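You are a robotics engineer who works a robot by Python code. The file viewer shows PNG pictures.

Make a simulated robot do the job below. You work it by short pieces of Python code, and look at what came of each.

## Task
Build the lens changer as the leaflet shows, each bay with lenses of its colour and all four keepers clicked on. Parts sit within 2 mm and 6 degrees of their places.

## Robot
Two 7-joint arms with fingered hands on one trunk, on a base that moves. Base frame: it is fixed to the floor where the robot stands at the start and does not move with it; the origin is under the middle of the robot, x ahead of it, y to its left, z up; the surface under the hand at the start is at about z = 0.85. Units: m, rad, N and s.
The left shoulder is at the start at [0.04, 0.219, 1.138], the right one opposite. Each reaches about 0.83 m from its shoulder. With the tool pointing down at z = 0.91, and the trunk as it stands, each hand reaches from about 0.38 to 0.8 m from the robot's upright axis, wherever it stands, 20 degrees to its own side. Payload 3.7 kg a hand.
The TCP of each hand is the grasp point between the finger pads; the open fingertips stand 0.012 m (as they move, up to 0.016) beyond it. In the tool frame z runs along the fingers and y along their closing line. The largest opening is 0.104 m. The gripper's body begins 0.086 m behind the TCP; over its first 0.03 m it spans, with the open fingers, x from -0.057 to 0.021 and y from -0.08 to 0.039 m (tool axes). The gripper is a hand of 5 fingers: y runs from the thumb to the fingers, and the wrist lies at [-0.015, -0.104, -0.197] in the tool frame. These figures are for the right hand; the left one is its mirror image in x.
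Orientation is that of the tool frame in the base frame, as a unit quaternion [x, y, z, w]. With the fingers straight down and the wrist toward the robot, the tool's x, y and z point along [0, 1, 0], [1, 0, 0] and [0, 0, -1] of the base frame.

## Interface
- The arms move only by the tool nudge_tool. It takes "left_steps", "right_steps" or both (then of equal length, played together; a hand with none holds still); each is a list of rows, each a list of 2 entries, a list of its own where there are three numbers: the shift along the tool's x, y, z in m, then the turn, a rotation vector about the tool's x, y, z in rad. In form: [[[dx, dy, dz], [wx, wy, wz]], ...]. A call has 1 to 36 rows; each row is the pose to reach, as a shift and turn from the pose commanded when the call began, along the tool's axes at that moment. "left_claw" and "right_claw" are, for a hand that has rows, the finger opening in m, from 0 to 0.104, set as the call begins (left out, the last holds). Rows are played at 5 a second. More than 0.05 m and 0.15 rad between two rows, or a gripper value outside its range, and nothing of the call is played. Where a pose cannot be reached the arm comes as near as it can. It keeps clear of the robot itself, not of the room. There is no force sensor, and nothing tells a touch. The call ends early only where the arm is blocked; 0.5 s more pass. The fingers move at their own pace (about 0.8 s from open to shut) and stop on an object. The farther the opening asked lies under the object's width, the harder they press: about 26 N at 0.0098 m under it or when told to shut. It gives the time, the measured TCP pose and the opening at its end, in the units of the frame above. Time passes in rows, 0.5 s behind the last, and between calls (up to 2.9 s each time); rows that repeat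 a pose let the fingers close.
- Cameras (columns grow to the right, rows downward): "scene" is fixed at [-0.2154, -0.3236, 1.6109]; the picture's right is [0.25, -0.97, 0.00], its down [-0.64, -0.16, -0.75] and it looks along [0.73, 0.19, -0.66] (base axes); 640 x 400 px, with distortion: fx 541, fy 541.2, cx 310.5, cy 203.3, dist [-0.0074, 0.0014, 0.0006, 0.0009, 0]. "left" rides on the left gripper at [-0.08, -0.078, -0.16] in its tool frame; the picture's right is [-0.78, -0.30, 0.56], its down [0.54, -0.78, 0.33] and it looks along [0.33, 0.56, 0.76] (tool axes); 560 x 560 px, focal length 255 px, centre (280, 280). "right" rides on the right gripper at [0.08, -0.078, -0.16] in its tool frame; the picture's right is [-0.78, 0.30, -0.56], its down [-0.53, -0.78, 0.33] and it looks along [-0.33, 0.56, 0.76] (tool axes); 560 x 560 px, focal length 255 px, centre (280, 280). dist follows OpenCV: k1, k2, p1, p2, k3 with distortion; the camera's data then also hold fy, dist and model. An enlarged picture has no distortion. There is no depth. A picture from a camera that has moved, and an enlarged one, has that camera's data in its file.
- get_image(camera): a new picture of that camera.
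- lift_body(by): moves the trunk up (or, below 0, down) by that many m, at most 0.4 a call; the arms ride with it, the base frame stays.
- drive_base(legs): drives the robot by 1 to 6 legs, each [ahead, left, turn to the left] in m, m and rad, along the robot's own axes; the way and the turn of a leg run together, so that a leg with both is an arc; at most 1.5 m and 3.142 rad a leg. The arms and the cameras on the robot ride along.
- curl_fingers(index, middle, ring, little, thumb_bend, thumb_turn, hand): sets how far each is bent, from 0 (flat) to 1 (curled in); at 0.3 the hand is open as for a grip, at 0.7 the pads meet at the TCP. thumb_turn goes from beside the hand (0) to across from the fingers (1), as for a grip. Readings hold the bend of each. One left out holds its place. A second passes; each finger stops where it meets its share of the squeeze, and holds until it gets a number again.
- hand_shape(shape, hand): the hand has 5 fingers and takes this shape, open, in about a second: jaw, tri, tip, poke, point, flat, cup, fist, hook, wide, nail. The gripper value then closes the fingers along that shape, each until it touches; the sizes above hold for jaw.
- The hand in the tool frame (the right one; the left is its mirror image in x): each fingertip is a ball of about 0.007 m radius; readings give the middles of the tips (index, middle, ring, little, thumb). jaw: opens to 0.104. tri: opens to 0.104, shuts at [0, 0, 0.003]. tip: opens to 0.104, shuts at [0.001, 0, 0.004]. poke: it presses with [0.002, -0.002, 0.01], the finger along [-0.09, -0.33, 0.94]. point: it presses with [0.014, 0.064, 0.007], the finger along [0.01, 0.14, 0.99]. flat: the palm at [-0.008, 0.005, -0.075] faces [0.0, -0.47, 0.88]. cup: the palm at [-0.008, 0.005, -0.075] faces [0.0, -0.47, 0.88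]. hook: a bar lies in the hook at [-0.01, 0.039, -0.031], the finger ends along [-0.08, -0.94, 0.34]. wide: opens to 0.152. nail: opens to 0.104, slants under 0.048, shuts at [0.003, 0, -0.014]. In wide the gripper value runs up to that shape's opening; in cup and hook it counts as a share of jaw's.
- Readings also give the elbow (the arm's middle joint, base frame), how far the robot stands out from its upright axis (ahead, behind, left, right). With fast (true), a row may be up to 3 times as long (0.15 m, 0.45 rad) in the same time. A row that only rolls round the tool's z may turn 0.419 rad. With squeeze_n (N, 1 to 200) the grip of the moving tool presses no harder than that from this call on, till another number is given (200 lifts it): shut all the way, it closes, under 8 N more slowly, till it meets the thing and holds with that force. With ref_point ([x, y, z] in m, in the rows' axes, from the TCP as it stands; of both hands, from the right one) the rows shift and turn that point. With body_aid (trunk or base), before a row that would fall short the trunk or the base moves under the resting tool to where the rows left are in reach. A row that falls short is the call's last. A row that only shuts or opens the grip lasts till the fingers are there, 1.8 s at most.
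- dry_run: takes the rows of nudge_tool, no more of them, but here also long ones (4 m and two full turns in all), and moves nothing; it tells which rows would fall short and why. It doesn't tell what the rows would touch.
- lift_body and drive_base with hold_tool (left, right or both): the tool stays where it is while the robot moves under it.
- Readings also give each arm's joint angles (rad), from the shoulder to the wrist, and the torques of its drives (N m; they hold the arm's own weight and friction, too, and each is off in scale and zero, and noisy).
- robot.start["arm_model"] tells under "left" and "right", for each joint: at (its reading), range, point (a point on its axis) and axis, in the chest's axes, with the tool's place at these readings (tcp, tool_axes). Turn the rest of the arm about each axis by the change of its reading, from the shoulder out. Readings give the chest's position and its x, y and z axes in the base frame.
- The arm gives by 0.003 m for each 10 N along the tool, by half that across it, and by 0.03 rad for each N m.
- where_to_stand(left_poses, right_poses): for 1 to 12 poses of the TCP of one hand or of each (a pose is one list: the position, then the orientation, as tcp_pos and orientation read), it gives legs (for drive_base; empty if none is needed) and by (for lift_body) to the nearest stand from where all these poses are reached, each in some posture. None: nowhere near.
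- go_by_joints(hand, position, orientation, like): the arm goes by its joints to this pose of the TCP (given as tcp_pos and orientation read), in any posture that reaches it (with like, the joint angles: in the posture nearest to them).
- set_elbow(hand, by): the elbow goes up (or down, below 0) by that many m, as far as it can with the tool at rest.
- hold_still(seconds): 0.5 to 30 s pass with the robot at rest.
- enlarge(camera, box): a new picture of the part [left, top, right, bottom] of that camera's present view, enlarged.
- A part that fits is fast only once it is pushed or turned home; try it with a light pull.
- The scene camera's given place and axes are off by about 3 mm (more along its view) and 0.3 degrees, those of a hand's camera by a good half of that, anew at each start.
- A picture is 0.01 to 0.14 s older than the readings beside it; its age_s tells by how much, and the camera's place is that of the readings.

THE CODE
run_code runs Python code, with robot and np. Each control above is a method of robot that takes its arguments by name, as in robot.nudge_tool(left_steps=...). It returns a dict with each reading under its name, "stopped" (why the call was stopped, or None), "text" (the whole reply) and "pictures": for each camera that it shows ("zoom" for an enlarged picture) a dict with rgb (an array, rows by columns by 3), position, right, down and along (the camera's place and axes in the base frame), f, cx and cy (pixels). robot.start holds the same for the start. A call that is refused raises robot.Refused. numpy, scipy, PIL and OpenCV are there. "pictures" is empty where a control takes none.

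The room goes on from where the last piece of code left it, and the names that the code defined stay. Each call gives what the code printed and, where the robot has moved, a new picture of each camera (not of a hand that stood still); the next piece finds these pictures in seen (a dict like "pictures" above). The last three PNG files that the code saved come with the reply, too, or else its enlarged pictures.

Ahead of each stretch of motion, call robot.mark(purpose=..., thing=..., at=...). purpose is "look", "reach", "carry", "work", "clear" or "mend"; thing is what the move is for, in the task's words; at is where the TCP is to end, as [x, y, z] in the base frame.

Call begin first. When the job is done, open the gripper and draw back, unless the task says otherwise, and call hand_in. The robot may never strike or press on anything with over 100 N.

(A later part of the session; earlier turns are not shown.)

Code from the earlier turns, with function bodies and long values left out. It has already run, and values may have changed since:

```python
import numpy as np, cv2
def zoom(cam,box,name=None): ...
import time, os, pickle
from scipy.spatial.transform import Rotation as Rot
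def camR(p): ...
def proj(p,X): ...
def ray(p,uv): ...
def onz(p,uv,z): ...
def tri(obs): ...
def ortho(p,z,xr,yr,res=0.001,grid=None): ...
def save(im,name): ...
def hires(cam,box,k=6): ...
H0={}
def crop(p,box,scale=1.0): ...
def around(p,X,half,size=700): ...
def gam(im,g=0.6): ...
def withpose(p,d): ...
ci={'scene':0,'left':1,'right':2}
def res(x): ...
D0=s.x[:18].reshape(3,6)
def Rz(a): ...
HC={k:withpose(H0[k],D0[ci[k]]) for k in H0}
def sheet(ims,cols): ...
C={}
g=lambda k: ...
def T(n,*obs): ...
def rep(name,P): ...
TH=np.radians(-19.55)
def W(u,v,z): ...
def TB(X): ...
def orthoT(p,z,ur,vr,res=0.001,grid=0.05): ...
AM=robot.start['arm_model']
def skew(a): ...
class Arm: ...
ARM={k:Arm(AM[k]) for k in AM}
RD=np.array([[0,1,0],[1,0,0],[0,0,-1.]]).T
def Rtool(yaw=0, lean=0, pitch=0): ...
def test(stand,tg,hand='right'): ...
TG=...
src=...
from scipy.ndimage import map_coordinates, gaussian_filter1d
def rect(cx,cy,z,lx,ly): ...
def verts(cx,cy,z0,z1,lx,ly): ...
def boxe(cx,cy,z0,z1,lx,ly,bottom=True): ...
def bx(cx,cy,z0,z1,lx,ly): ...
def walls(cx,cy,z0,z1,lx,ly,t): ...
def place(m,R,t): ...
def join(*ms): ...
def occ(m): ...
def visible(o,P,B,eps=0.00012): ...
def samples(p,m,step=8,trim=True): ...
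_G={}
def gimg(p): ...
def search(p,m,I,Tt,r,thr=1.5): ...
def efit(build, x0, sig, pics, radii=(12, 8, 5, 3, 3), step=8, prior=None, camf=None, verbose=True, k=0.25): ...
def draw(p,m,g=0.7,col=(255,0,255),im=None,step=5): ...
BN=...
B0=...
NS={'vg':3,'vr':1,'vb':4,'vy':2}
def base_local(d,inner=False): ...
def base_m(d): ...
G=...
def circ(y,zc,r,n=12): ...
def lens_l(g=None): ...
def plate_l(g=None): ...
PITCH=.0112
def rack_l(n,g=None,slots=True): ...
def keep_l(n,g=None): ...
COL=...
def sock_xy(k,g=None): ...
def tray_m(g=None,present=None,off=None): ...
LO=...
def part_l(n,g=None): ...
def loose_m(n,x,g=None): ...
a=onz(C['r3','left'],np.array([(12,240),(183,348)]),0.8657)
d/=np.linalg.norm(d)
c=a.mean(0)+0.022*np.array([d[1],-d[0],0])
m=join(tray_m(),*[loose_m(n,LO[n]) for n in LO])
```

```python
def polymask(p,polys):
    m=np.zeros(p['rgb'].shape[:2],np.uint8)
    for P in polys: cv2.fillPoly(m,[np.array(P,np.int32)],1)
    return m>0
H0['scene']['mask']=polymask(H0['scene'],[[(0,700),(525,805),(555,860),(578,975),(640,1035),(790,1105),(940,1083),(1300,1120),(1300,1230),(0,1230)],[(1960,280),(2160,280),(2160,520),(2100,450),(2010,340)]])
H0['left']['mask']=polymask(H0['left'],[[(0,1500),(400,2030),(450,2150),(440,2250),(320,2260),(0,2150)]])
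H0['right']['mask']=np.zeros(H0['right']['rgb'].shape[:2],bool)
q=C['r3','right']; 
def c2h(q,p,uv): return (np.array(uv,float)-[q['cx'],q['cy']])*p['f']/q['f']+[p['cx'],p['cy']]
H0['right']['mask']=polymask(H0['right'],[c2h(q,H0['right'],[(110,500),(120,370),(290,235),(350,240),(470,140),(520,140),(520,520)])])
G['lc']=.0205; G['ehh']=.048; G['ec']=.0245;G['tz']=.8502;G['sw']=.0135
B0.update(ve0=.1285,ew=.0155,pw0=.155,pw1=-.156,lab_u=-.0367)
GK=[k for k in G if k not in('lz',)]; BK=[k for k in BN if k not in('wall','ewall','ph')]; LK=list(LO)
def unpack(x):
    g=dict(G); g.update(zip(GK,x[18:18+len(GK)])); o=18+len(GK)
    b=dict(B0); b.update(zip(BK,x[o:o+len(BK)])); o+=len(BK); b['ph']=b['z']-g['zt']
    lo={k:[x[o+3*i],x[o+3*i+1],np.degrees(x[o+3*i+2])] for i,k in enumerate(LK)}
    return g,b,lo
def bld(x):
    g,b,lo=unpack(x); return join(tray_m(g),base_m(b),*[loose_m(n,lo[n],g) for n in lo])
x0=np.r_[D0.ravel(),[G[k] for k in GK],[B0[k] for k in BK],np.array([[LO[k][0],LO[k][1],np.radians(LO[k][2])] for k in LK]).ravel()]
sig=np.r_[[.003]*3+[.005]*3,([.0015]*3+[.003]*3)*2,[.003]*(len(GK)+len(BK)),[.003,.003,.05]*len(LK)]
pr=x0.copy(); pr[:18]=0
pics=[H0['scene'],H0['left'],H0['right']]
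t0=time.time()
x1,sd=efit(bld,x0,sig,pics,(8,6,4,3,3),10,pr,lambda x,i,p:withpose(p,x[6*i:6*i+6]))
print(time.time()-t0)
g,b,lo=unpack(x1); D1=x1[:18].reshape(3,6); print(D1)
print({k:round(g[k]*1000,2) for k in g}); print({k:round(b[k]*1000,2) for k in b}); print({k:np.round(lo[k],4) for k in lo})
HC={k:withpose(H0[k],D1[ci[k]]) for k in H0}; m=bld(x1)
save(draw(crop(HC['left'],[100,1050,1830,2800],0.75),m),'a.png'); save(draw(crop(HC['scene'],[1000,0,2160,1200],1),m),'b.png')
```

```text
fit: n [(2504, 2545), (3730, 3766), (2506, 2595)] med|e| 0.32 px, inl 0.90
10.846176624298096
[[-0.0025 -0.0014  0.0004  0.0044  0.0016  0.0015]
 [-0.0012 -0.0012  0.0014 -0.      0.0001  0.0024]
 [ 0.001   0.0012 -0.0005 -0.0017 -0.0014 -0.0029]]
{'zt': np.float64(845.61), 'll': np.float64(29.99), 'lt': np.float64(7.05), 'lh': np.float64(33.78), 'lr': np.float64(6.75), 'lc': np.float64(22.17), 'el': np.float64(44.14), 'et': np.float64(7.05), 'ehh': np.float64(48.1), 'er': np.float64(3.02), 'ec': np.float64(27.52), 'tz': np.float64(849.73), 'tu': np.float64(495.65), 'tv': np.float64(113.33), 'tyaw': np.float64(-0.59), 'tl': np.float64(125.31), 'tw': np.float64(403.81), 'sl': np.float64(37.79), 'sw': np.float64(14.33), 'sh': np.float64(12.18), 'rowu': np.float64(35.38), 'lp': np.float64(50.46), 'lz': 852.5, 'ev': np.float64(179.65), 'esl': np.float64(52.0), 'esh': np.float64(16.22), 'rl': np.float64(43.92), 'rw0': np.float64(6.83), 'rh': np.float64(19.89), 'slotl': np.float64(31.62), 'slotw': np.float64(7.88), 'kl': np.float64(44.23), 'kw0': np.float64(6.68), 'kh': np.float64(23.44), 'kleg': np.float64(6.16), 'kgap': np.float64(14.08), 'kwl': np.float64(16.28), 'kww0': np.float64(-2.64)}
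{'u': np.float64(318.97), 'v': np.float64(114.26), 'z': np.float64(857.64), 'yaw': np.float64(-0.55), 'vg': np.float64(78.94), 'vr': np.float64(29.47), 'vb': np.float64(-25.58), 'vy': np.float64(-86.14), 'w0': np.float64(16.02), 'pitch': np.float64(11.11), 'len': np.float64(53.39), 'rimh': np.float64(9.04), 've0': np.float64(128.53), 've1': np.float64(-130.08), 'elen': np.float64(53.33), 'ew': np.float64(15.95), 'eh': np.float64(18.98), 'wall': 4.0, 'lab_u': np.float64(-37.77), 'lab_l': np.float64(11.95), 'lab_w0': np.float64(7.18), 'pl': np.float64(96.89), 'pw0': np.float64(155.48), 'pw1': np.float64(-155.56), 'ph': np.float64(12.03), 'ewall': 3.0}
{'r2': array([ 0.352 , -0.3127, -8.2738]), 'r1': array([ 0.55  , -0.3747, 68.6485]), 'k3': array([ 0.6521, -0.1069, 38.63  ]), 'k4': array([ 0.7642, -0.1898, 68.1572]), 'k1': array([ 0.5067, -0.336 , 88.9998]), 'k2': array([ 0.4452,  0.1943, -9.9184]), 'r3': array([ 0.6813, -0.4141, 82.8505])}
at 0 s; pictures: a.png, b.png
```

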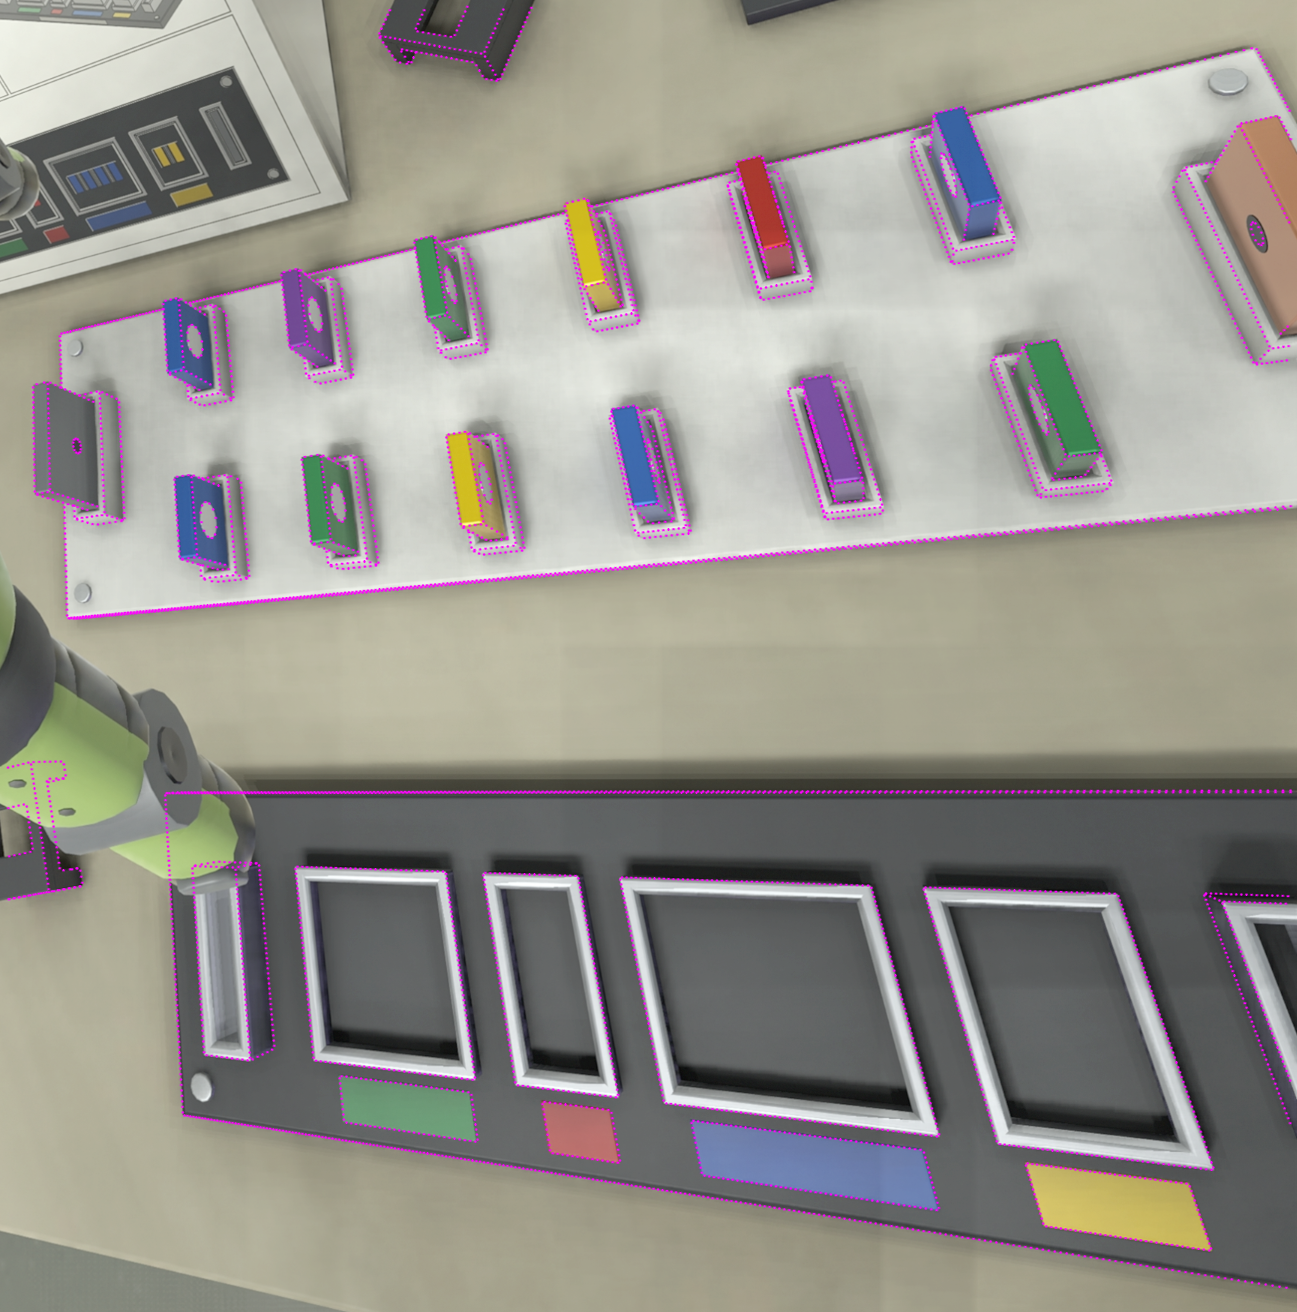

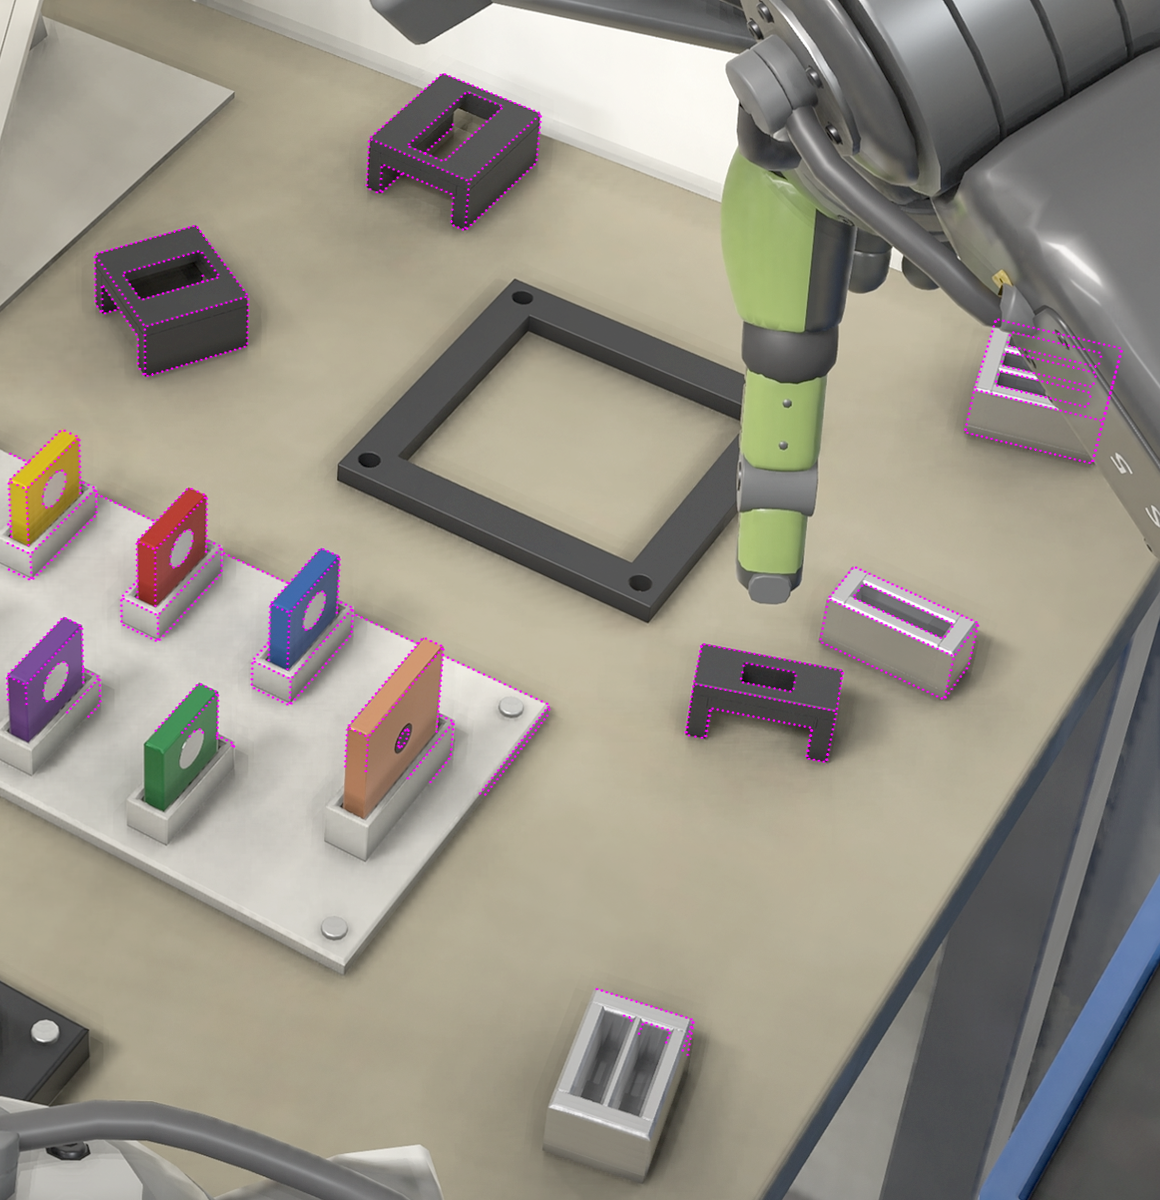

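```python
G.update(g); B0.update(b); LO.update(lo); PITCH=.0111; G['rw0']=.007; G['kw0']=.0069; G['kww0']=-.0025; G['er']=.004
_crop=crop
def crop(p,box,scale=1.0):
    q=_crop(p,box,scale); q.pop('mask',None); return q
for k in LO: print(k,TB([LO[k][0],LO[k][1],0])[:2],round(LO[k][2]-np.degrees(TH),1))
# r4 first guess from the right camera's corner
q=C['r4','right']; 
a=onz(withpose(q,D1[2]-D0[2]),np.array([(386,47),(499,50),(386,378)]),0.8655); print(TB(a))
a=onz(HC['right'],np.array([(0,(330-70+298*230/560)*6),(86*230/560*6,(330-70+300*230/560)*6),(0,(330-70+470*230/560)*6)]),0.8655); a=TB(a); print(a)
d1=a[0]-a[1]; d2=a[2]-a[1]; print(np.degrees(np.arctan2(d1[1],d1[0])),np.degrees(np.arctan2(d2[1],d2[0])))
c4=a[1]+0.022*d1/np.linalg.norm(d1)+0.0257*d2/np.linalg.norm(d2); print(c4)
qf=ARM['right'].q0+np.array([0,0,0,0,np.pi,-2*ARM['right'].q0[5],np.pi])
def test(stand,tg,q0=qf):
    u,v,hd,dz=stand; c=W(u,v,1.1365+dz); Rc=Rz(np.radians(hd)); out={}
    for n,(X,R) in tg.items():
        out[n]=ARM['right'].ik(Rc.T@(X-c),Rc.T@R,q0,50,0.5)
    return out
TG['r3']=(W(.7806,-.162,.865),Rtool(102.4,25)); TG['k4']=(W(.7836,.077,.867),Rtool(87.7,25))
TG['grey']=(W(.4955,.293,.90),Rtool()); TG['green_l']=(W(.319,.193,.88),Rtool(0,25)); TG['blue_l']=(W(.319,.089,.90),Rtool(0,25))
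for st in [(0,0,0,0),(-0.12,0.0,0,0),(-0.12,0.06,0,0),(-0.10,0.06,-10,0),(-0.12,0.06,10,0)]:
    print(st)
    for n,(q,e,P) in test(st,TG).items(): print('  ',n,round(e*1000,1),np.round(q,2),'elbow',np.round(P[3],2),'wrist',np.round(P[5],2))
```

```text
2 -0.1 ] wrist [ 0.58 -0.18 -0.08]
   k1 0.0 [ 1.1   0.91 -1.02  1.12  1.89 -1.51 -1.44] elbow [ 0.23 -0.46 -0.08] wrist [ 0.52 -0.44 -0.08]
   k2 0.0 [ 1.4  -0.31 -1.66  1.29  0.79 -1.6   1.76] elbow [ 0.33 -0.1  -0.05] wrist [ 0.34  0.19 -0.08]
   grey 0.0 [ 1.49 -0.19 -1.6   1.04  0.87 -1.53  1.6 ] elbow [ 0.34 -0.14 -0.02] wrist [ 0.46  0.13 -0.04]
   green_l 0.0 [ 1.77 -0.36 -1.97  1.51  1.46 -1.8   2.01] elbow [ 0.32 -0.09  0.05] wrist [ 0.29  0.18 -0.07]
   blue_l 0.0 [ 1.98 -0.15 -2.04  1.97  1.56 -1.68  2.21] elbow [ 0.33 -0.15  0.12] wrist [ 0.26  0.08 -0.05]
(-0.12, 0.0, 0, 0)
   green 0.0 [ 1.57  0.1  -1.78  1.67  0.95 -1.6   1.97] elbow [ 0.36 -0.23 -0.  ] wrist [ 0.37  0.06 -0.06]
   yellow 0.0 [ 1.52  0.63 -1.76  2.2   0.81 -1.66  1.95] elbow [ 0.31 -0.39 -0.02] wrist [ 0.32 -0.1  -0.06]
   e0 0.0 [ 1.58 -0.04 -1.75  1.47  0.99 -1.59  1.9 ] elbow [ 0.35 -0.18  0.  ] wrist [ 0.39  0.1  -0.05]
   e1 0.0 [ 1.53  0.8  -1.73  2.32  0.81 -1.65  1.88] elbow [ 0.27 -0.43 -0.01] wrist [ 0.3  -0.14 -0.05]
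   yel_up 0.0 [ 1.83  0.63 -1.81  2.23  1.08 -1.61  1.96] elbow [ 0.3  -0.39  0.07] wrist [ 0.32 -0.1   0.01]
   lensFL 0.0 [ 1.41 -0.26 -1.29  0.35  0.67 -1.17  1.06] elbow [ 0.34 -0.12 -0.04] wrist [ 0.59  0.03 -0.06]
   r4 24.3 [ 0.46  1.45 -0.84  2.48  0.62 -1.12  1.13] elbow [ 0.07 -0.53 -0.04] wrist [ 0.24 -0.3  -0.09]
   r2 0.0 [ 0.71  1.28 -0.87  2.02  0.81 -1.12  0.94] elbow [ 0.12 -0.52 -0.07] wrist [ 0.36 -0.35 -0.08]
   r1 66.4 [ 1.3   0.57 -0.73  0.36  1.45 -1.54 -1.55] elbow [ 0.31 -0.38 -0.06] wrist [ 0.58 -0.48 -0.07]
   r3 146.5 [ 1.29  0.53 -0.67  0.36  1.47 -1.34 -2.02] elbow [ 0.31 -0.37 -0.06] wrist [ 0.59 -0.47 -0.07]
   k4 152.1 [ 1.36  0.08 -0.85  0.06  1.45 -0.91 -1.66] elbow [ 0.35 -0.23 -0.05] wrist [ 0.64 -0.25 -0.11]
   k3 53.1 [ 1.4   0.01 -0.9   0.06  1.33 -0.95 -0.81] elbow [ 0.35 -0.21 -0.04] wrist [ 0.64 -0.21 -0.09]
   k1 42.1 [ 1.43  0.44 -0.85  0.06  1.48 -1.7  -1.94] elbow [ 0.33 -0.34 -0.03] wrist [ 0.59 -0.46 -0.07]
   k2 0.0 [ 1.35 -0.25 -1.52  0.97  0.7  -1.41  1.41] elbow [ 0.33 -0.12 -0.06] wrist [ 0.45  0.15 -0.08]
   grey 43.9 [ 1.47 -0.37 -1.32  0.21  0.7  -1.19  1.09] elbow [ 0.33 -0.08 -0.02] wrist [ 0.58  0.06 -0.04]
   green_l 0.0 [ 1.66 -0.2  -1.94  1.28  1.22 -1.76  1.67] elbow [ 0.34 -0.14  0.02] wrist [ 0.4   0.14 -0.07]
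   blue_l 0.0 [ 1.85  0.08 -2.04  1.76  1.31 -1.69  1.85] elbow [ 0.35 -0.22  0.08] wrist [ 0.37  0.04 -0.05]
(-0.12, 0.06, 0, 0)
   green 0.0 [ 1.58  0.28 -1.8   1.89  0.92 -1.62  2.01] elbow [ 0.35 -0.29  0.  ] wrist [ 0.35 -0.   -0.06]
   yellow 0.0 [ 1.41  0.86 -1.67  2.34  0.72 -1.66  1.83] elbow [ 0.26 -0.45 -0.04] wrist [ 0.3  -0.16 -0.06]
   e0 0.0 [ 1.63  0.13 -1.79  1.72  1.   -1.6   1.99] elbow [ 0.35 -0.24  0.02] wrist [ 0.37  0.05 -0.05]
   e1 0.0 [ 1.37  1.04 -1.57  2.42  0.74 -1.63  1.72] elbow [ 0.21 -0.48 -0.03] wrist [ 0.28 -0.2  -0.05]
   yel_up 0.0 [ 1.78  0.86 -1.76  2.37  1.02 -1.63  1.85] elbow [ 0.26 -0.44  0.04] wrist [ 0.3  -0.16  0.01]
   lensFL 0.0 [ 1.36  0.07 -1.35  0.89  0.69 -1.33  1.2 ] elbow [ 0.35 -0.22 -0.06] wrist [ 0.57 -0.03 -0.06]
   r4 9.8 [ 0.49  1.76 -1.    2.48  0.61 -0.76  1.16] elbow [ 0.03 -0.53  0.04] wrist [ 0.22 -0.35 -0.08]
   r2 0.0 [ 0.55  1.46 -0.77  1.99  0.92 -0.93  0.84] elbow [ 0.08 -0.53 -0.03] wrist [ 0.34 -0.41 -0.08]
   r1 76.3 [ 1.29  0.66 -0.69  0.36  1.44 -1.6  -1.62] elbow [ 0.29 -0.4  -0.05] wrist [ 0.55 -0.53 -0.06]
   r3 151.7 [ 1.42  0.52 -0.67  0.06  1.44 -1.39 -2.23] elbow [ 0.32 -0.36 -0.02] wrist [ 0.57 -0.51 -0.06]
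   k4 136.3 [ 1.37  0.16 -0.81  0.06  1.45 -0.97 -1.74] elbow [ 0.35 -0.25 -0.05] wrist [ 0.63 -0.3  -0.1 ]
   k3 34.0 [ 1.41  0.11 -0.84  0.06  1.33 -1.   -0.91] elbow [ 0.35 -0.24 -0.04] wrist [ 0.64 -0.27 -0.08]
   k1 49.5 [ 1.43  0.53 -0.84  0.06  1.45 -1.76 -2.02] elbow [ 0.32 -0.36 -0.02] wrist [ 0.57 -0.51 -0.06]
   k2 0.0 [ 1.37 -0.03 -1.58  1.31  0.74 -1.47  1.53] elbow [ 0.35 -0.19 -0.06] wrist [ 0.43  0.09 -0.08]
   grey 0.0 [ 1.43 -0.07 -1.42  0.82  0.75 -1.37  1.27] elbow [ 0.35 -0.18 -0.04] wrist [ 0.55  0.03 -0.04]
   green_l 0.0 [ 1.75 -0.04 -2.01  1.57  1.27 -1.71  1.8 ] elbow [ 0.35 -0.19  0.05] wrist [ 0.38  0.08 -0.07]
   blue_l 0.0 [ 1.88  0.24 -2.08  1.97  1.26 -1.69  1.89] elbow [ 0.34 -0.28  0.09] wrist [ 0.35 -0.02 -0.05]
(-0.1, 0.06, -10, 0)
   green 0.0 [ 1.57  0.07 -1.79  1.8   0.92 -1.59  1.96] elbow [ 0.36 -0.22 -0.  ] wrist [ 0.33  0.06 -0.06]
   yellow 0.0 [ 1.48  0.63 -1.73  2.26  0.75 -1.62  1.83] elbow [ 0.3  -0.39 -0.03] wrist [ 0.3  -0.1  -0.06]
   e0 0.0 [ 1.6  -0.07 -1.76  1.62  0.98 -1.58  1.92] elbow [ 0.35 -0.17  0.01] wrist [ 0.34  0.11 -0.05]
   e1 0.0 [ 1.47  0.81 -1.67  2.35  0.76 -1.6   1.73] elbow [ 0.27 -0.43 -0.02] wrist [ 0.3  -0.14 -0.05]
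   yel_up 0.0 [ 1.8   0.63 -1.77  2.29  1.04 -1.57  1.85] elbow [ 0.3  -0.39  0.06] wrist [ 0.3  -0.1   0.01]
   lensFL 0.0 [ 1.39 -0.21 -1.39  0.66  0.72 -1.24  1.12] elbow [ 0.34 -0.13 -0.05] wrist [ 0.55  0.08 -0.06]
   r4 0.0 [ 0.47  1.45 -0.82  2.46  0.74 -0.99  0.9 ] elbow [ 0.07 -0.53 -0.04] wrist [ 0.25 -0.3  -0.08]
   r2 0.0 [ 0.79  1.18 -0.91  1.94  0.88 -1.09  0.74] elbow [ 0.14 -0.51 -0.08] wrist [ 0.39 -0.34 -0.08]
   r1 84.9 [ 1.32  0.47 -0.79  0.36  1.46 -1.56 -1.6 ] elbow [ 0.32 -0.35 -0.06] wrist [ 0.61 -0.42 -0.06]
   r3 145.9 [ 1.27  0.44 -0.71  0.42  1.5  -1.21 -2.03] elbow [ 0.32 -0.34 -0.07] wrist [ 0.61 -0.4  -0.08]
   k4 157.5 [ 1.36 -0.03 -0.87  0.06  1.47 -0.93 -1.72] elbow [ 0.35 -0.19 -0.05] wrist [ 0.64 -0.18 -0.11]
   k3 54.6 [ 1.4  -0.09 -0.92  0.06  1.36 -0.98 -0.89] elbow [ 0.35 -0.17 -0.04] wrist [ 0.64 -0.15 -0.09]
   k1 59.2 [ 1.44  0.33 -0.9   0.06  1.49 -1.73 -2.  ] elbow [ 0.34 -0.31 -0.03] wrist [ 0.62 -0.4  -0.06]
   k2 0.0 [ 1.34 -0.25 -1.57  1.18  0.71 -1.44  1.45] elbow [ 0.33 -0.12 -0.07] wrist [ 0.39  0.17 -0.08]
   grey 0.0 [ 1.44 -0.37 -1.43  0.55  0.77 -1.28  1.17] elbow [ 0.33 -0.09 -0.03] wrist [ 0.52  0.13 -0.04]
   green_l 0.0 [ 1.7  -0.23 -1.94  1.46  1.21 -1.73  1.71] elbow [ 0.34 -0.13  0.03] wrist [ 0.34  0.15 -0.07]
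   blue_l 0.0 [ 1.87  0.04 -2.03  1.88  1.26 -1.66  1.84] elbow [ 0.34 -0.21  0.09] wrist [ 0.33  0.05 -0.05]
(-0.12, 0.06, 10, 0)
   green 0.0 [ 1.6   0.48 -1.83  2.04  0.93 -1.67  2.12] elbow [ 0.33 -0.35  0.  ] wrist [ 0.35 -0.06 -0.06]
   yellow 0.0 [ 1.31  1.09 -1.59  2.47  0.69 -1.72  1.88] elbow [ 0.2  -0.49 -0.04] wrist [ 0.27 -0.21 -0.06]
   e0 0.0 [ 1.66  0.33 -1.84  1.88  1.02 -1.64  2.11] elbow [ 0.34 -0.3   0.02] wrist [ 0.37 -0.02 -0.05]
   e1 33.6 [ 1.14  1.29 -1.37  2.48  0.7  -1.68  1.74] elbow [ 0.14 -0.52 -0.04] wrist [ 0.26 -0.25 -0.05]
   yel_up 9.1 [ 1.76  1.1  -1.73  2.48  1.02 -1.72  1.89] elbow [ 0.2  -0.49  0.03] wrist [ 0.27 -0.21  0.01]
   lensFL 0.0 [ 1.35  0.38 -1.38  1.17  0.72 -1.42  1.33] elbow [ 0.33 -0.32 -0.06] wrist [ 0.56 -0.13 -0.06]
   r4 53.4 [ 0.7   2.04 -1.41  2.48  0.37 -0.6   1.39] elbow [-0.04 -0.51  0.1 ] wrist [ 0.16 -0.4  -0.09]
   r2 0.0 [ 0.57  1.82 -1.04  2.09  0.87 -0.65  1.12] elbow [ 0.01 -0.53  0.06] wrist [ 0.26 -0.46 -0.08]
   r1 51.8 [ 1.39  0.77 -0.63  0.06  1.35 -1.63 -1.81] elbow [ 0.27 -0.43 -0.03] wrist [ 0.48 -0.64 -0.06]
   r3 132.2 [ 1.41  0.73 -0.58  0.06  1.39 -1.46 -2.26] elbow [ 0.28 -0.42 -0.02] wrist [ 0.5  -0.62 -0.06]
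   k4 101.6 [ 1.27  0.47 -0.75  0.36  1.39 -1.02 -1.59] elbow [ 0.32 -0.35 -0.07] wrist [ 0.6  -0.42 -0.09]
   k3 0.0 [ 1.29  0.42 -0.72  0.38  1.23 -1.08 -0.76] elbow [ 0.33 -0.33 -0.07] wrist [ 0.61 -0.39 -0.08]
   k1 23.9 [ 1.37  0.75 -0.76  0.1   1.45 -1.78 -2.04] elbow [ 0.28 -0.42 -0.03] wrist [ 0.49 -0.62 -0.07]
   k2 0.0 [ 1.41  0.2  -1.62  1.5   0.78 -1.53  1.67] elbow [ 0.35 -0.26 -0.05] wrist [ 0.44  0.02 -0.08]
   grey 0.0 [ 1.44  0.24 -1.48  1.12  0.79 -1.46  1.42] elbow [ 0.35 -0.27 -0.04] wrist [ 0.55 -0.06 -0.04]
   green_l 0.0 [ 1.8   0.14 -2.08  1.73  1.32 -1.72  1.93] elbow [ 0.35 -0.25  0.06] wrist [ 0.39  0.01 -0.07]
   blue_l 0.0 [ 1.91  0.44 -2.13  2.11  1.27 -1.74  2.  ] elbow [ 0.32 -0.34  0.09] wrist [ 0.34 -0.08 -0.05]
at 0 s; pictures: none, as the robot has not moved
```

```python
for k in LO: print(k,TB([LO[k][0],LO[k][1],0])[:2],round(LO[k][2]-np.degrees(TH),1))
print('r4',c4,np.degrees(np.arctan2(d1[1],d1[0])),np.degrees(np.arctan2(d2[1],d2[0])))
a=zoom('scene',[370,230,640,400]); b=zoom('left',[380,470,470,560])
save(gam(a['rgb']),'a.png'); save(b['rgb'],'b.png')
r=robot.where_to_stand(right_poses=[list(W(.7806,-.162,.865))+list(Rot.from_matrix(Rtool(102.4,25)).as_quat())]); print(r['text'])
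r=robot.where_to_stand(right_poses=[list(W(.7836,.077,.867))+list(Rot.from_matrix(Rtool(87.7,25)).as_quat())]); print(r['text'])
r=robot.where_to_stand(right_poses=[list(TG[k][0])+list(Rot.from_matrix(TG[k][1]).as_quat()) for k in('green','yellow','e0','e1','lensFL','grey','k2','r2','yel_up')]); print(r['text'])
r=robot.where_to_stand(right_poses=[list(TG[k][0])+list(Rot.from_matrix(TG[k][1]).as_quat()) for k in('green_l','blue_l','r3','k4')]); print(r['text'])
def margin(st,tg):
    out={}
    for n,(q,e,P) in test(st,tg).items():
        out[n]=-e*1000 if e>5e-4 else 1000*min(0.607-np.linalg.norm(P[5]-ARM['right'].p[1]),np.linalg.norm(P[5]-ARM['right'].p[1])-0.2)
    return out
TG2={'r3':(W(.7806,-.162,.865),Rtool(102.4,30)),'k4':(W(.7836,.077,.867),Rtool(87.7,30)),'r1':(W(.644,-.169,.865),Rtool(88,15)),'k1':(W(.59,-.147,.867),Rtool(108.5,15)),'k3':(W(.65,.117,.867),Rtool(58,15)),
'r2':(W(.436,-.177,.865),Rtool(11,0)),'k2':(W(.355,.332,.867),Rtool(10,0)),'grey':TG['grey'],'lensFL':TG['lensFL'],'yellow':(W(.319,.023,.895),Rtool()),'yel_up':(W(.319,.023,.935),Rtool()),'e1':(W(.319,-.016,.91),Rtool()),'green_l':(W(.319,.193,.88),Rtool(0,30)),'e0':(W(.319,.243,.91),Rtool())}
print(' '*26,list(TG2))
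for st in [(0,0,0,0),(0,0,0,.05),(0,0,0,-.06),(0,-.05,0,0),(0,-.05,0,.05),(0,0,10,0),(0,-.05,10,0),(0,-.1,10,0),(0,-.1,20,0),(-.05,0,0,0),(-.05,0,0,.05)]:
    print(st,[int(v) for v in margin(st,TG2).values()])
```

```text
r2 [ 0.4363 -0.1769] 11.3
r1 [ 0.6437 -0.169 ] 88.2
k3 [0.6502 0.1175] 58.2
k4 [0.7837 0.0769] 87.7
k1 [ 0.59   -0.1471] 108.5
k2 [0.3545 0.332 ] 9.6
r3 [ 0.7806 -0.1623] 102.4
r4 [ 0.2939 -0.1285  0.8655] 122.87425641914815 -149.58257902962143
legs: [[0.225, 0.075, 0.0]]
by: 0.0
legs: [[0.15, 0.075, 0.0]]
by: 0.0
legs: [[0.0, 0.3, 0.0]]
by: -0.2
legs: [[0.0, 0.0, 0.524]]
by: -0.1
                           ['r3', 'k4', 'r1', 'k1', 'k3', 'r2', 'k2', 'grey', 'lensFL', 'yellow', 'yel_up', 'e1', 'green_l', 'e0']
(0, 0, 0, 0) [-16, -7, 99, 116, 87, 40, 89, 57, 79, -8, -15, -65, -13, 172]
(0, 0, 0, 0.05) [-27, -21, 89, 106, 77, 60, 79, 51, 71, 45, -4, -43, -12, 166]
(0, 0, 0, -0.06) [-6, -2, 105, 122, 92, -12, 94, 58, 82, -14, -5, -65, -10, 172]
(0, -0.05, 0, 0) [-7, -26, 104, 121, 62, 41, -91, -41, 38, 75, 71, 38, -74, 124]
(0, -0.05, 0, 0.05) [-22, -40, 94, 110, 53, 61, -102, -59, 31, 87, 77, 49, -78, 118]
(0, 0, 10, 0) [9, 27, 126, 144, 124, -44, 118, 91, 115, -59, -67, -121, 145, 200]
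(0, -0.05, 10, 0) [17, 12, 134, 151, 100, -49, 70, 47, 74, 44, 40, -47, 96, 151]
(0, -0.1, 10, 0) [20, -1, 137, 152, 72, -31, -82, -29, 31, 91, 88, 52, -59, 102]
(0, -0.1, 20, 0) [46, 29, 163, 179, 109, -96, 52, 38, 68, 59, 55, -25, 77, 132]
(-0.05, 0, 0, 0) [-55, -59, 50, 67, 42, 88, 73, 29, 47, 57, 53, -15, 104, 157]
(-0.05, 0, 0, 0.05) [-77, -68, 41, 58, 33, 105, 63, 24, 40, 70, 59, 38, 94, 151]
at 0 s; pictures: scene, a.png, b.png
```

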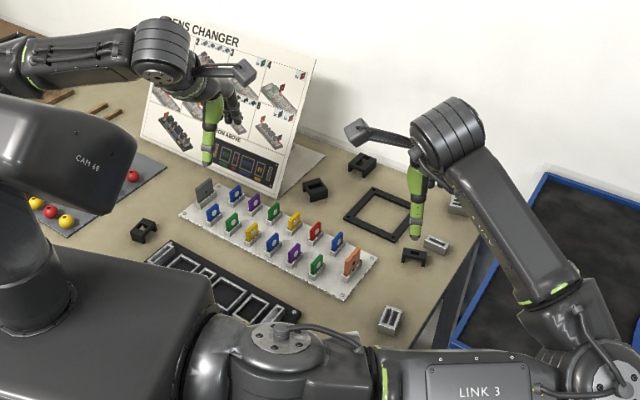

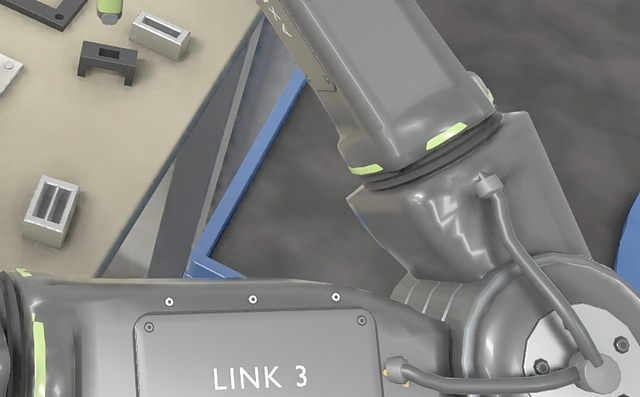

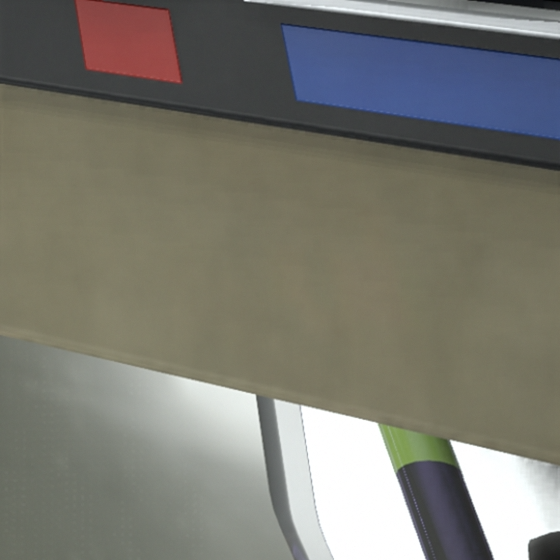

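```python
LO['r4']=[*W(.2939,-.1285,0)[:2],121.6+np.degrees(TH)]
TG3={'r1':(W(.644,-.169,.865),Rtool(88,10)),'k1':(W(.59,-.147,.867),Rtool(108.5,10)),'k3':(W(.65,.117,.867),Rtool(58,10)),'r4':(W(.294,-.1285,.865),Rtool(122,0)),
'r2':(W(.436,-.177,.865),Rtool(11,0)),'k2':(W(.355,.332,.867),Rtool(10,0)),'grey':(W(.4955,.293,.94),Rtool()),'lensFL':TG['lensFL'],'yellow':(W(.319,.023,.895),Rtool()),'yel_up':(W(.319,.023,.935),Rtool()),'e1':(W(.319,-.016,.94),Rtool()),'green_l':(W(.319,.193,.88),Rtool(0,25)),'e0':(W(.319,.243,.91),Rtool())}
def jm(st,tg):
    out={}
    for n,(q,e,P) in test(st,tg).items():
        out[n]=-e*10 if e>5e-4 else min(q[1]+0.401,2.513-q[3],3-abs(q[6]),2.0-abs(q[5]),(q[3]-0.5)/2)
    return out
res_=[]
for u in(-.05,-.07,-.09):
  for v in(-.03,0,.03):
    for hd in(-5,0,5,10):
      for dz in(0,.06):
        m_=jm((u,v,hd,dz),TG3); res_.append((min(m_.values()),(u,v,hd,dz),np.round(list(m_.values()),2)))
res_.sort(key=lambda r:-r[0]); print(list(TG3))
for r in res_[:8]: print(r)
TGF={'r3':(W(.7806,-.162,.868),Rtool(102.4,25)),'r3up':(W(.75,-.162,.94),Rtool(102.4,25)),'k4':(W(.7836,.077,.87),Rtool(87.7,25)),'green_l':(W(.319,.193,.88),Rtool(0,25)),'blue_l':(W(.319,.089,.90),Rtool(0,25))}
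for st in[(0,0,20,0),(0,0,25,0),(0,-.03,20,0),(0,0,20,.06),(0,0,30,.06),(0,0,30,0)]: print(st,np.round(list(margin(st,TGF).values())),np.round(list(jm(st,TGF).values()),2))
```

```text
['r1', 'k1', 'k3', 'r4', 'r2', 'k2', 'grey', 'lensFL', 'yellow', 'yel_up', 'e1', 'green_l', 'e0']
(np.float64(0.05027297792898333), (-0.09, -0.03, 10, 0.06), array([0.08, 0.17, 0.05, 0.42, 0.33, 0.23, 0.08, 0.14, 0.21, 0.16, 0.06, 0.22, 0.34]))
(np.float64(0.04775417437545881), (-0.07, -0.03, 5, 0), array([0.17, 0.24, 0.11, 0.32, 0.23, 0.12, 0.05, 0.15, 0.17, 0.16, 0.05, 0.16, 0.31]))
(np.float64(0.0381217483042553), (-0.07, 0, 0, 0), array([0.06, 0.17, 0.07, 0.39, 0.29, 0.12, 0.1 , 0.17, 0.15, 0.14, 0.04, 0.15, 0.3 ]))
(np.float64(0.03161975558753116), (-0.07, -0.03, 5, 0.06), array([0.11, 0.2 , 0.05, 0.4 , 0.31, 0.1 , 0.03, 0.1 , 0.21, 0.19, 0.07, 0.16, 0.31]))
(np.float64(0.030272110376409422), (-0.05, -0.03, 5, 0.06), array([0.2 , 0.28, 0.15, 0.33, 0.24, 0.09, 0.1 , 0.17, 0.19, 0.15, 0.03, 0.13, 0.28]))
(np.float64(-0.005047770770378865), (-0.09, -0.03, 10, 0), array([ 0.14,  0.22,  0.12,  0.34,  0.25,  0.26,  0.1 ,  0.18,  0.15,  0.13, -0.01,  0.23,  0.38]))
(np.float64(-0.010282639104290052), (-0.07, 0.03, -5, 0), array([-0.01,  0.06,  0.01,  0.46,  0.36,  0.12,  0.13,  0.19,  0.14,  0.13,  0.04,  0.14,  0.29]))
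(np.float64(-0.020658538055909503), (-0.07, 0, 0, 0.06), array([-0.02,  0.11, -0.01,  0.46,  0.37,  0.1 ,  0.08,  0.13,  0.21,  0.17,  0.07,  0.15,  0.31]))
(0, 0, 20, 0) [ 18.  54.  46. 192. 110.] [0.09 0.25 0.23 0.28 0.3 ]
(0, 0, 25, 0) [ 26.  61.  61. 199.  94.] [0.13 0.28 0.28 0.29 0.24]
(0, -0.03, 20, 0) [ 24.  60.  39. 162. 139.] [0.12 0.28 0.19 0.25 0.34]
(0, 0, 20, 0.06) [  6.  49.  34. 177. 126.] [0.   0.24 0.17 0.24 0.29]
(0, 0, 30, 0.06) [ 19.  62.  61. 198.  94.] [0.09 0.28 0.28 0.26 0.24]
(0, 0, 30, 0) [ 31.  66.  74. 182.  77.] [0.16 0.3  0.33 0.3  0.18]
at 0 s; pictures: none, as the robot has not moved
```

```python
src2=r'''
from scipy.spatial.transform import Slerp
ST=dict(robot.start); LOG=[]
def meas(h='right',r=None):
    r=r or ST; return np.array(r[h+'_tcp_pos'],float),Rot.from_quat(r[h+'_orientation']).as_matrix()
CMD={h:meas(h) for h in('left','right')}
def upd(r):
    ST.update({k:v for k,v in r.items() if k!='pictures'}); LOG.append({k:v for k,v in r.items() if k not in('pictures','text')})
    if r.get('stopped'): print('STOPPED:',r['stopped'])
    return r
def rv(Ra,Rb): return Rot.from_matrix(Ra.T@Rb).as_rotvec()
def path(start,wps,vmax=0.04,wmax=0.13,blend=0.02,v0=0.012,v1=0.006,acc=0.012):
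    # smooth poses through waypoints (corners rounded), eased at both ends
    P=[start]+list(wps); D=[]
    for (p0,R0),(p1,R1) in zip(P[:-1],P[1:]):
        w=rv(R0,R1); L=max(np.linalg.norm(p1-p0),np.linalg.norm(w)*vmax/wmax); n=max(1,int(np.ceil(L/0.001)))
        for i in range(n):
            t=i/n; D.append(np.r_[p0+(p1-p0)*t,(R0@Rot.from_rotvec(w*t).as_matrix()).ravel()])
    D.append(np.r_[P[-1][0],P[-1][1].ravel()]); D=np.array(D); N=len(D); k=int(blend*1000)
    if len(P)>2 and k>0:
        cs=np.r_[np.zeros((1,12)),np.cumsum(D,0)]; E=D.copy()
        for i in range(N):
            h=min(k,i,N-1-i); E[i]=(cs[i+h+1]-cs[i-h])/(2*h+1)
        D=E
    Rs=Rot.from_matrix(D[:,3:].reshape(-1,3,3))
    ds=np.maximum(np.linalg.norm(np.diff(D[:,:3],axis=0),axis=1),(Rs[:-1].inv()*Rs[1:]).magnitude()*vmax/wmax); s=np.r_[0,np.cumsum(ds)]; L=s[-1]
    if L<1e-6: return [P[-1]]
    v=np.minimum(vmax,np.minimum(np.sqrt(v0**2+2*acc*s),np.sqrt(v1**2+2*acc*(L-s)))); t=np.r_[0,np.cumsum(ds/((v[1:]+v[:-1])/2))]
    n=max(1,int(np.ceil(t[-1]))); out=[]
    for tt in np.arange(1,n+1)*t[-1]/n:
        f=np.interp(tt,t,np.arange(N)); i=min(int(f),N-2); a=f-i; d=D[i]*(1-a)+D[i+1]*a
        out.append((d[:3],Rot.from_matrix(d[3:].reshape(3,3)).as_matrix()))
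    out[-1]=P[-1]
    return out
def rows(h,poses):
    p0,R0=CMD[h]
    return [[[float(x) for x in R0.T@(p-p0)],[float(x) for x in rv(R0,R)]] for p,R in poses]
def dry(poses,h='right'):
    r=robot.dry_run(**{h+'_steps':rows(h,poses)}); print(len(poses),'rows;',r['text']); return r
def show(h='right'):
    p,R=meas(h); pc,Rc=CMD[h]
    print('t %.1f'%ST['t'],h,'uvz',TB(p)*1000,'err',TB(p-pc)*1000,'rot err deg',np.degrees(TB(Rot.from_matrix(R@Rc.T).as_rotvec())).round(2),'gap',ST[h+'_finger_gap'],'q',np.round(ST[h+'_joint angles'],2))
def play(poses,claw=None,h='right',quiet=False,**kw):
    a={h+'_steps':rows(h,poses)}
    if claw is not None: a[h+'_claw']=float(claw)
    r=upd(robot.nudge_tool(**a,**kw))
    CMD[h]=poses[-1]
    if r.get('stopped'): print(r['text'])
    if not quiet: show(h)
    return r
def mark(purpose,thing,at): robot.mark(purpose=purpose,thing=thing,at=[round(float(x),4) for x in at])
'''
exec(src2); open('movelib.py','w').write(src2)
LP=(np.array([0.20,0.40,1.10]),Rz(np.radians(-45))@RD)
pl=path(CMD['left'],[LP]); dry(pl,'left')
q=ARM['left'].q0
for p,R in pl:
    q,e,P=ARM['left'].ik(p-np.array(ST['chest position']),R,q,30)
print(q,e,P[3],P[5])
```

```text
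14 rows; every row is in reach
left fingertips at the last pose, as now bent (base frame): [[0.236, 0.356, 1.097], [0.249, 0.367, 1.096], [0.262, 0.379, 1.1], [0.27, 0.391, 1.119], [0.158, 0.443, 1.097]]
[ 1.7782  2.0694 -1.0478  2.1564  2.2708 -1.6488 -0.4817] 1.3817217491790135e-06 [-0.0973  0.5078 -0.0187] [0.1339 0.4862 0.1607]
at 0 s; pictures: scene
```

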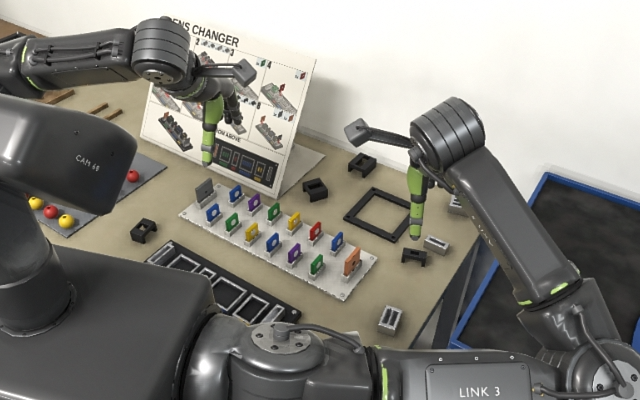

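```python
LP=(np.array([0.30,0.37,1.11]),Rz(np.radians(-45))@RD)
mark('clear','left hand out of the way of the lens changer',LP[0])
r=play(path(CMD['left'],[LP]),h='left'); print(r['text'])
a=zoom('scene',[135,5,325,205]); 
```

```text
t 3.1 left uvz [ 158.3901  450.4718 1109.4   ] err [-0.5019  1.4135 -0.6   ] rot err deg [-0.17 -0.15 -0.18] gap 0.104 q [ 1.61  1.74 -0.97  2.05  2.12 -1.52 -0.32]
t: 3.1
left_tcp_pos: [0.3, 0.3715, 1.1094]
left_orientation: [0.924, 0.381, 0.0, 0.002]
left_finger_gap: 0.104
left_shape: jaw
left_bend: [0.3, 0.3, 0.3, 0.3, 0.3, 0.97]
left_fingertips: [[-0.0069, 0.058, 0.0038], [0.0109, 0.059, 0.004], [0.0286, 0.0599, 0.0003], [0.043, 0.0567, -0.0189], [0.0002, -0.0594, 0.0023]]
left_joint angles: [1.613, 1.735, -0.972, 2.046, 2.122, -1.522, -0.323]
left_joint torques: [3.57, -0.62, 7.96, -0.79, 0.18, 0.87, 0.0]
left_elbow: [0.0035, 0.5372, 1.1461]
right_tcp_pos: [0.4025, -0.3259, 1.0783]
right_orientation: [0.707, 0.708, 0.0, 0.0]
right_finger_gap: 0.1037
right_shape: jaw
right_bend: [0.3, 0.3, 0.3, 0.3, 0.3, 0.97]
right_fingertips: [[0.0056, 0.0582, 0.0028], [-0.0114, 0.059, 0.0046], [-0.0285, 0.0587, 0.0008], [-0.0431, 0.0565, -0.0199], [0.0, -0.0592, 0.002]]
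right_joint angles: [1.121, 1.283, -0.497, 2.18, -1.784, 1.712, -2.412]
right_joint torques: [11.31, 3.38, 7.28, -0.92, -0.87, -0.74, -0.14]
right_elbow: [0.1345, -0.5201, 1.1097]
left joints allow a turn about the tool's z of: [1.222, -1.396]
trunk travel left (down, up): [-0.375, 0.096]
robot x, y, heading: [-0.0018, -0.0005, -0.002]
stands out: [0.479, 0.362, 0.599, 0.596]
chest position: [0.0006, 0.0003, 1.1341]
chest axes: [[1.0, 0.0, -0.0001], [0.0, 1.0, -0.0003], [0.0001, 0.0003, 1.0]]
at 3 s; pictures: scene, left, 095_zoom.png
```

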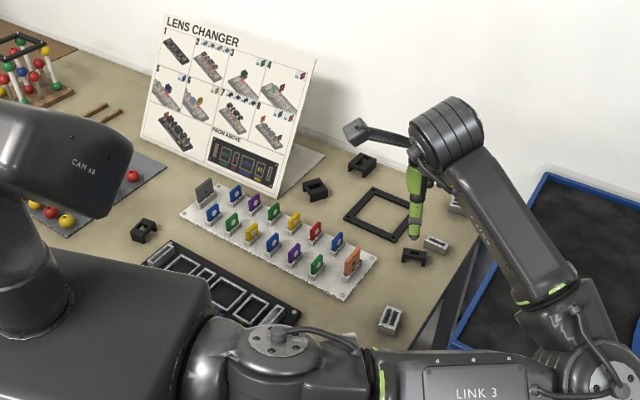

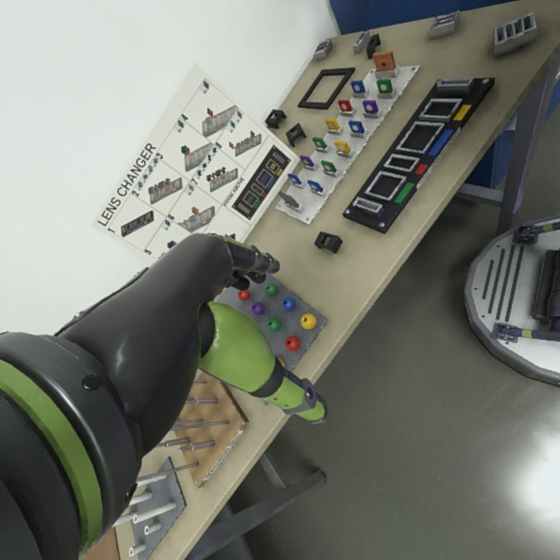

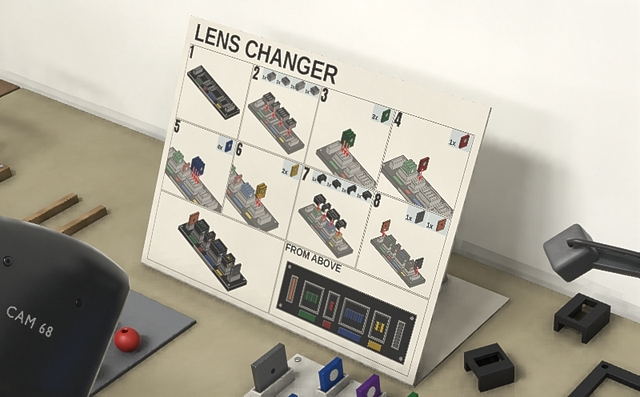

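```python
Hl=hires('scene',[138,10,322,200])
save(Hl['rgb'],'a.png')
a=zoom('left',[370,100,560,400]); save(gam(a['rgb']),'b.png')
pl_=seen['left']
for uv in [(497,233),(515,228),(325,475)]: print(uv,TB(onz(pl_,uv,0.0)))
for z in (0.15,0.25,0.3):
    print(z,[np.round(onz(pl_,uv,z)[:2],3) for uv in [(558,218),(520,225),(485,243),(470,265),(466,290),(470,320),(490,352),(520,372),(558,383)]])
H1l=hires('left',[280,0,560,260])
save(H1l['rgb'],'c.png')
```

```text
(497, 233) [ 0.2951 -0.2147  0.    ]
(515, 228) [ 0.2536 -0.2572  0.    ]
(325, 475) [0.2607 1.0752 0.    ]
0.15 [array([ 0.053, -0.288]), array([ 0.145, -0.257]), array([ 0.232, -0.178]), array([ 0.261, -0.083]), array([0.255, 0.018]), array([0.224, 0.126]), array([0.153, 0.218]), array([0.073, 0.254]), array([-0.009,  0.254])]
0.25 [array([ 0.065, -0.229]), array([ 0.149, -0.201]), array([ 0.228, -0.129]), array([ 0.255, -0.042]), array([0.249, 0.049]), array([0.22 , 0.148]), array([0.156, 0.232]), array([0.084, 0.265]), array([0.009, 0.264])]
0.3 [array([ 0.071, -0.199]), array([ 0.151, -0.173]), array([ 0.226, -0.104]), array([ 0.251, -0.022]), array([0.246, 0.065]), array([0.219, 0.159]), array([0.157, 0.239]), array([0.089, 0.27 ]), array([0.018, 0.27 ])]
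at 3 s; pictures: a.png, b.png, c.png
```

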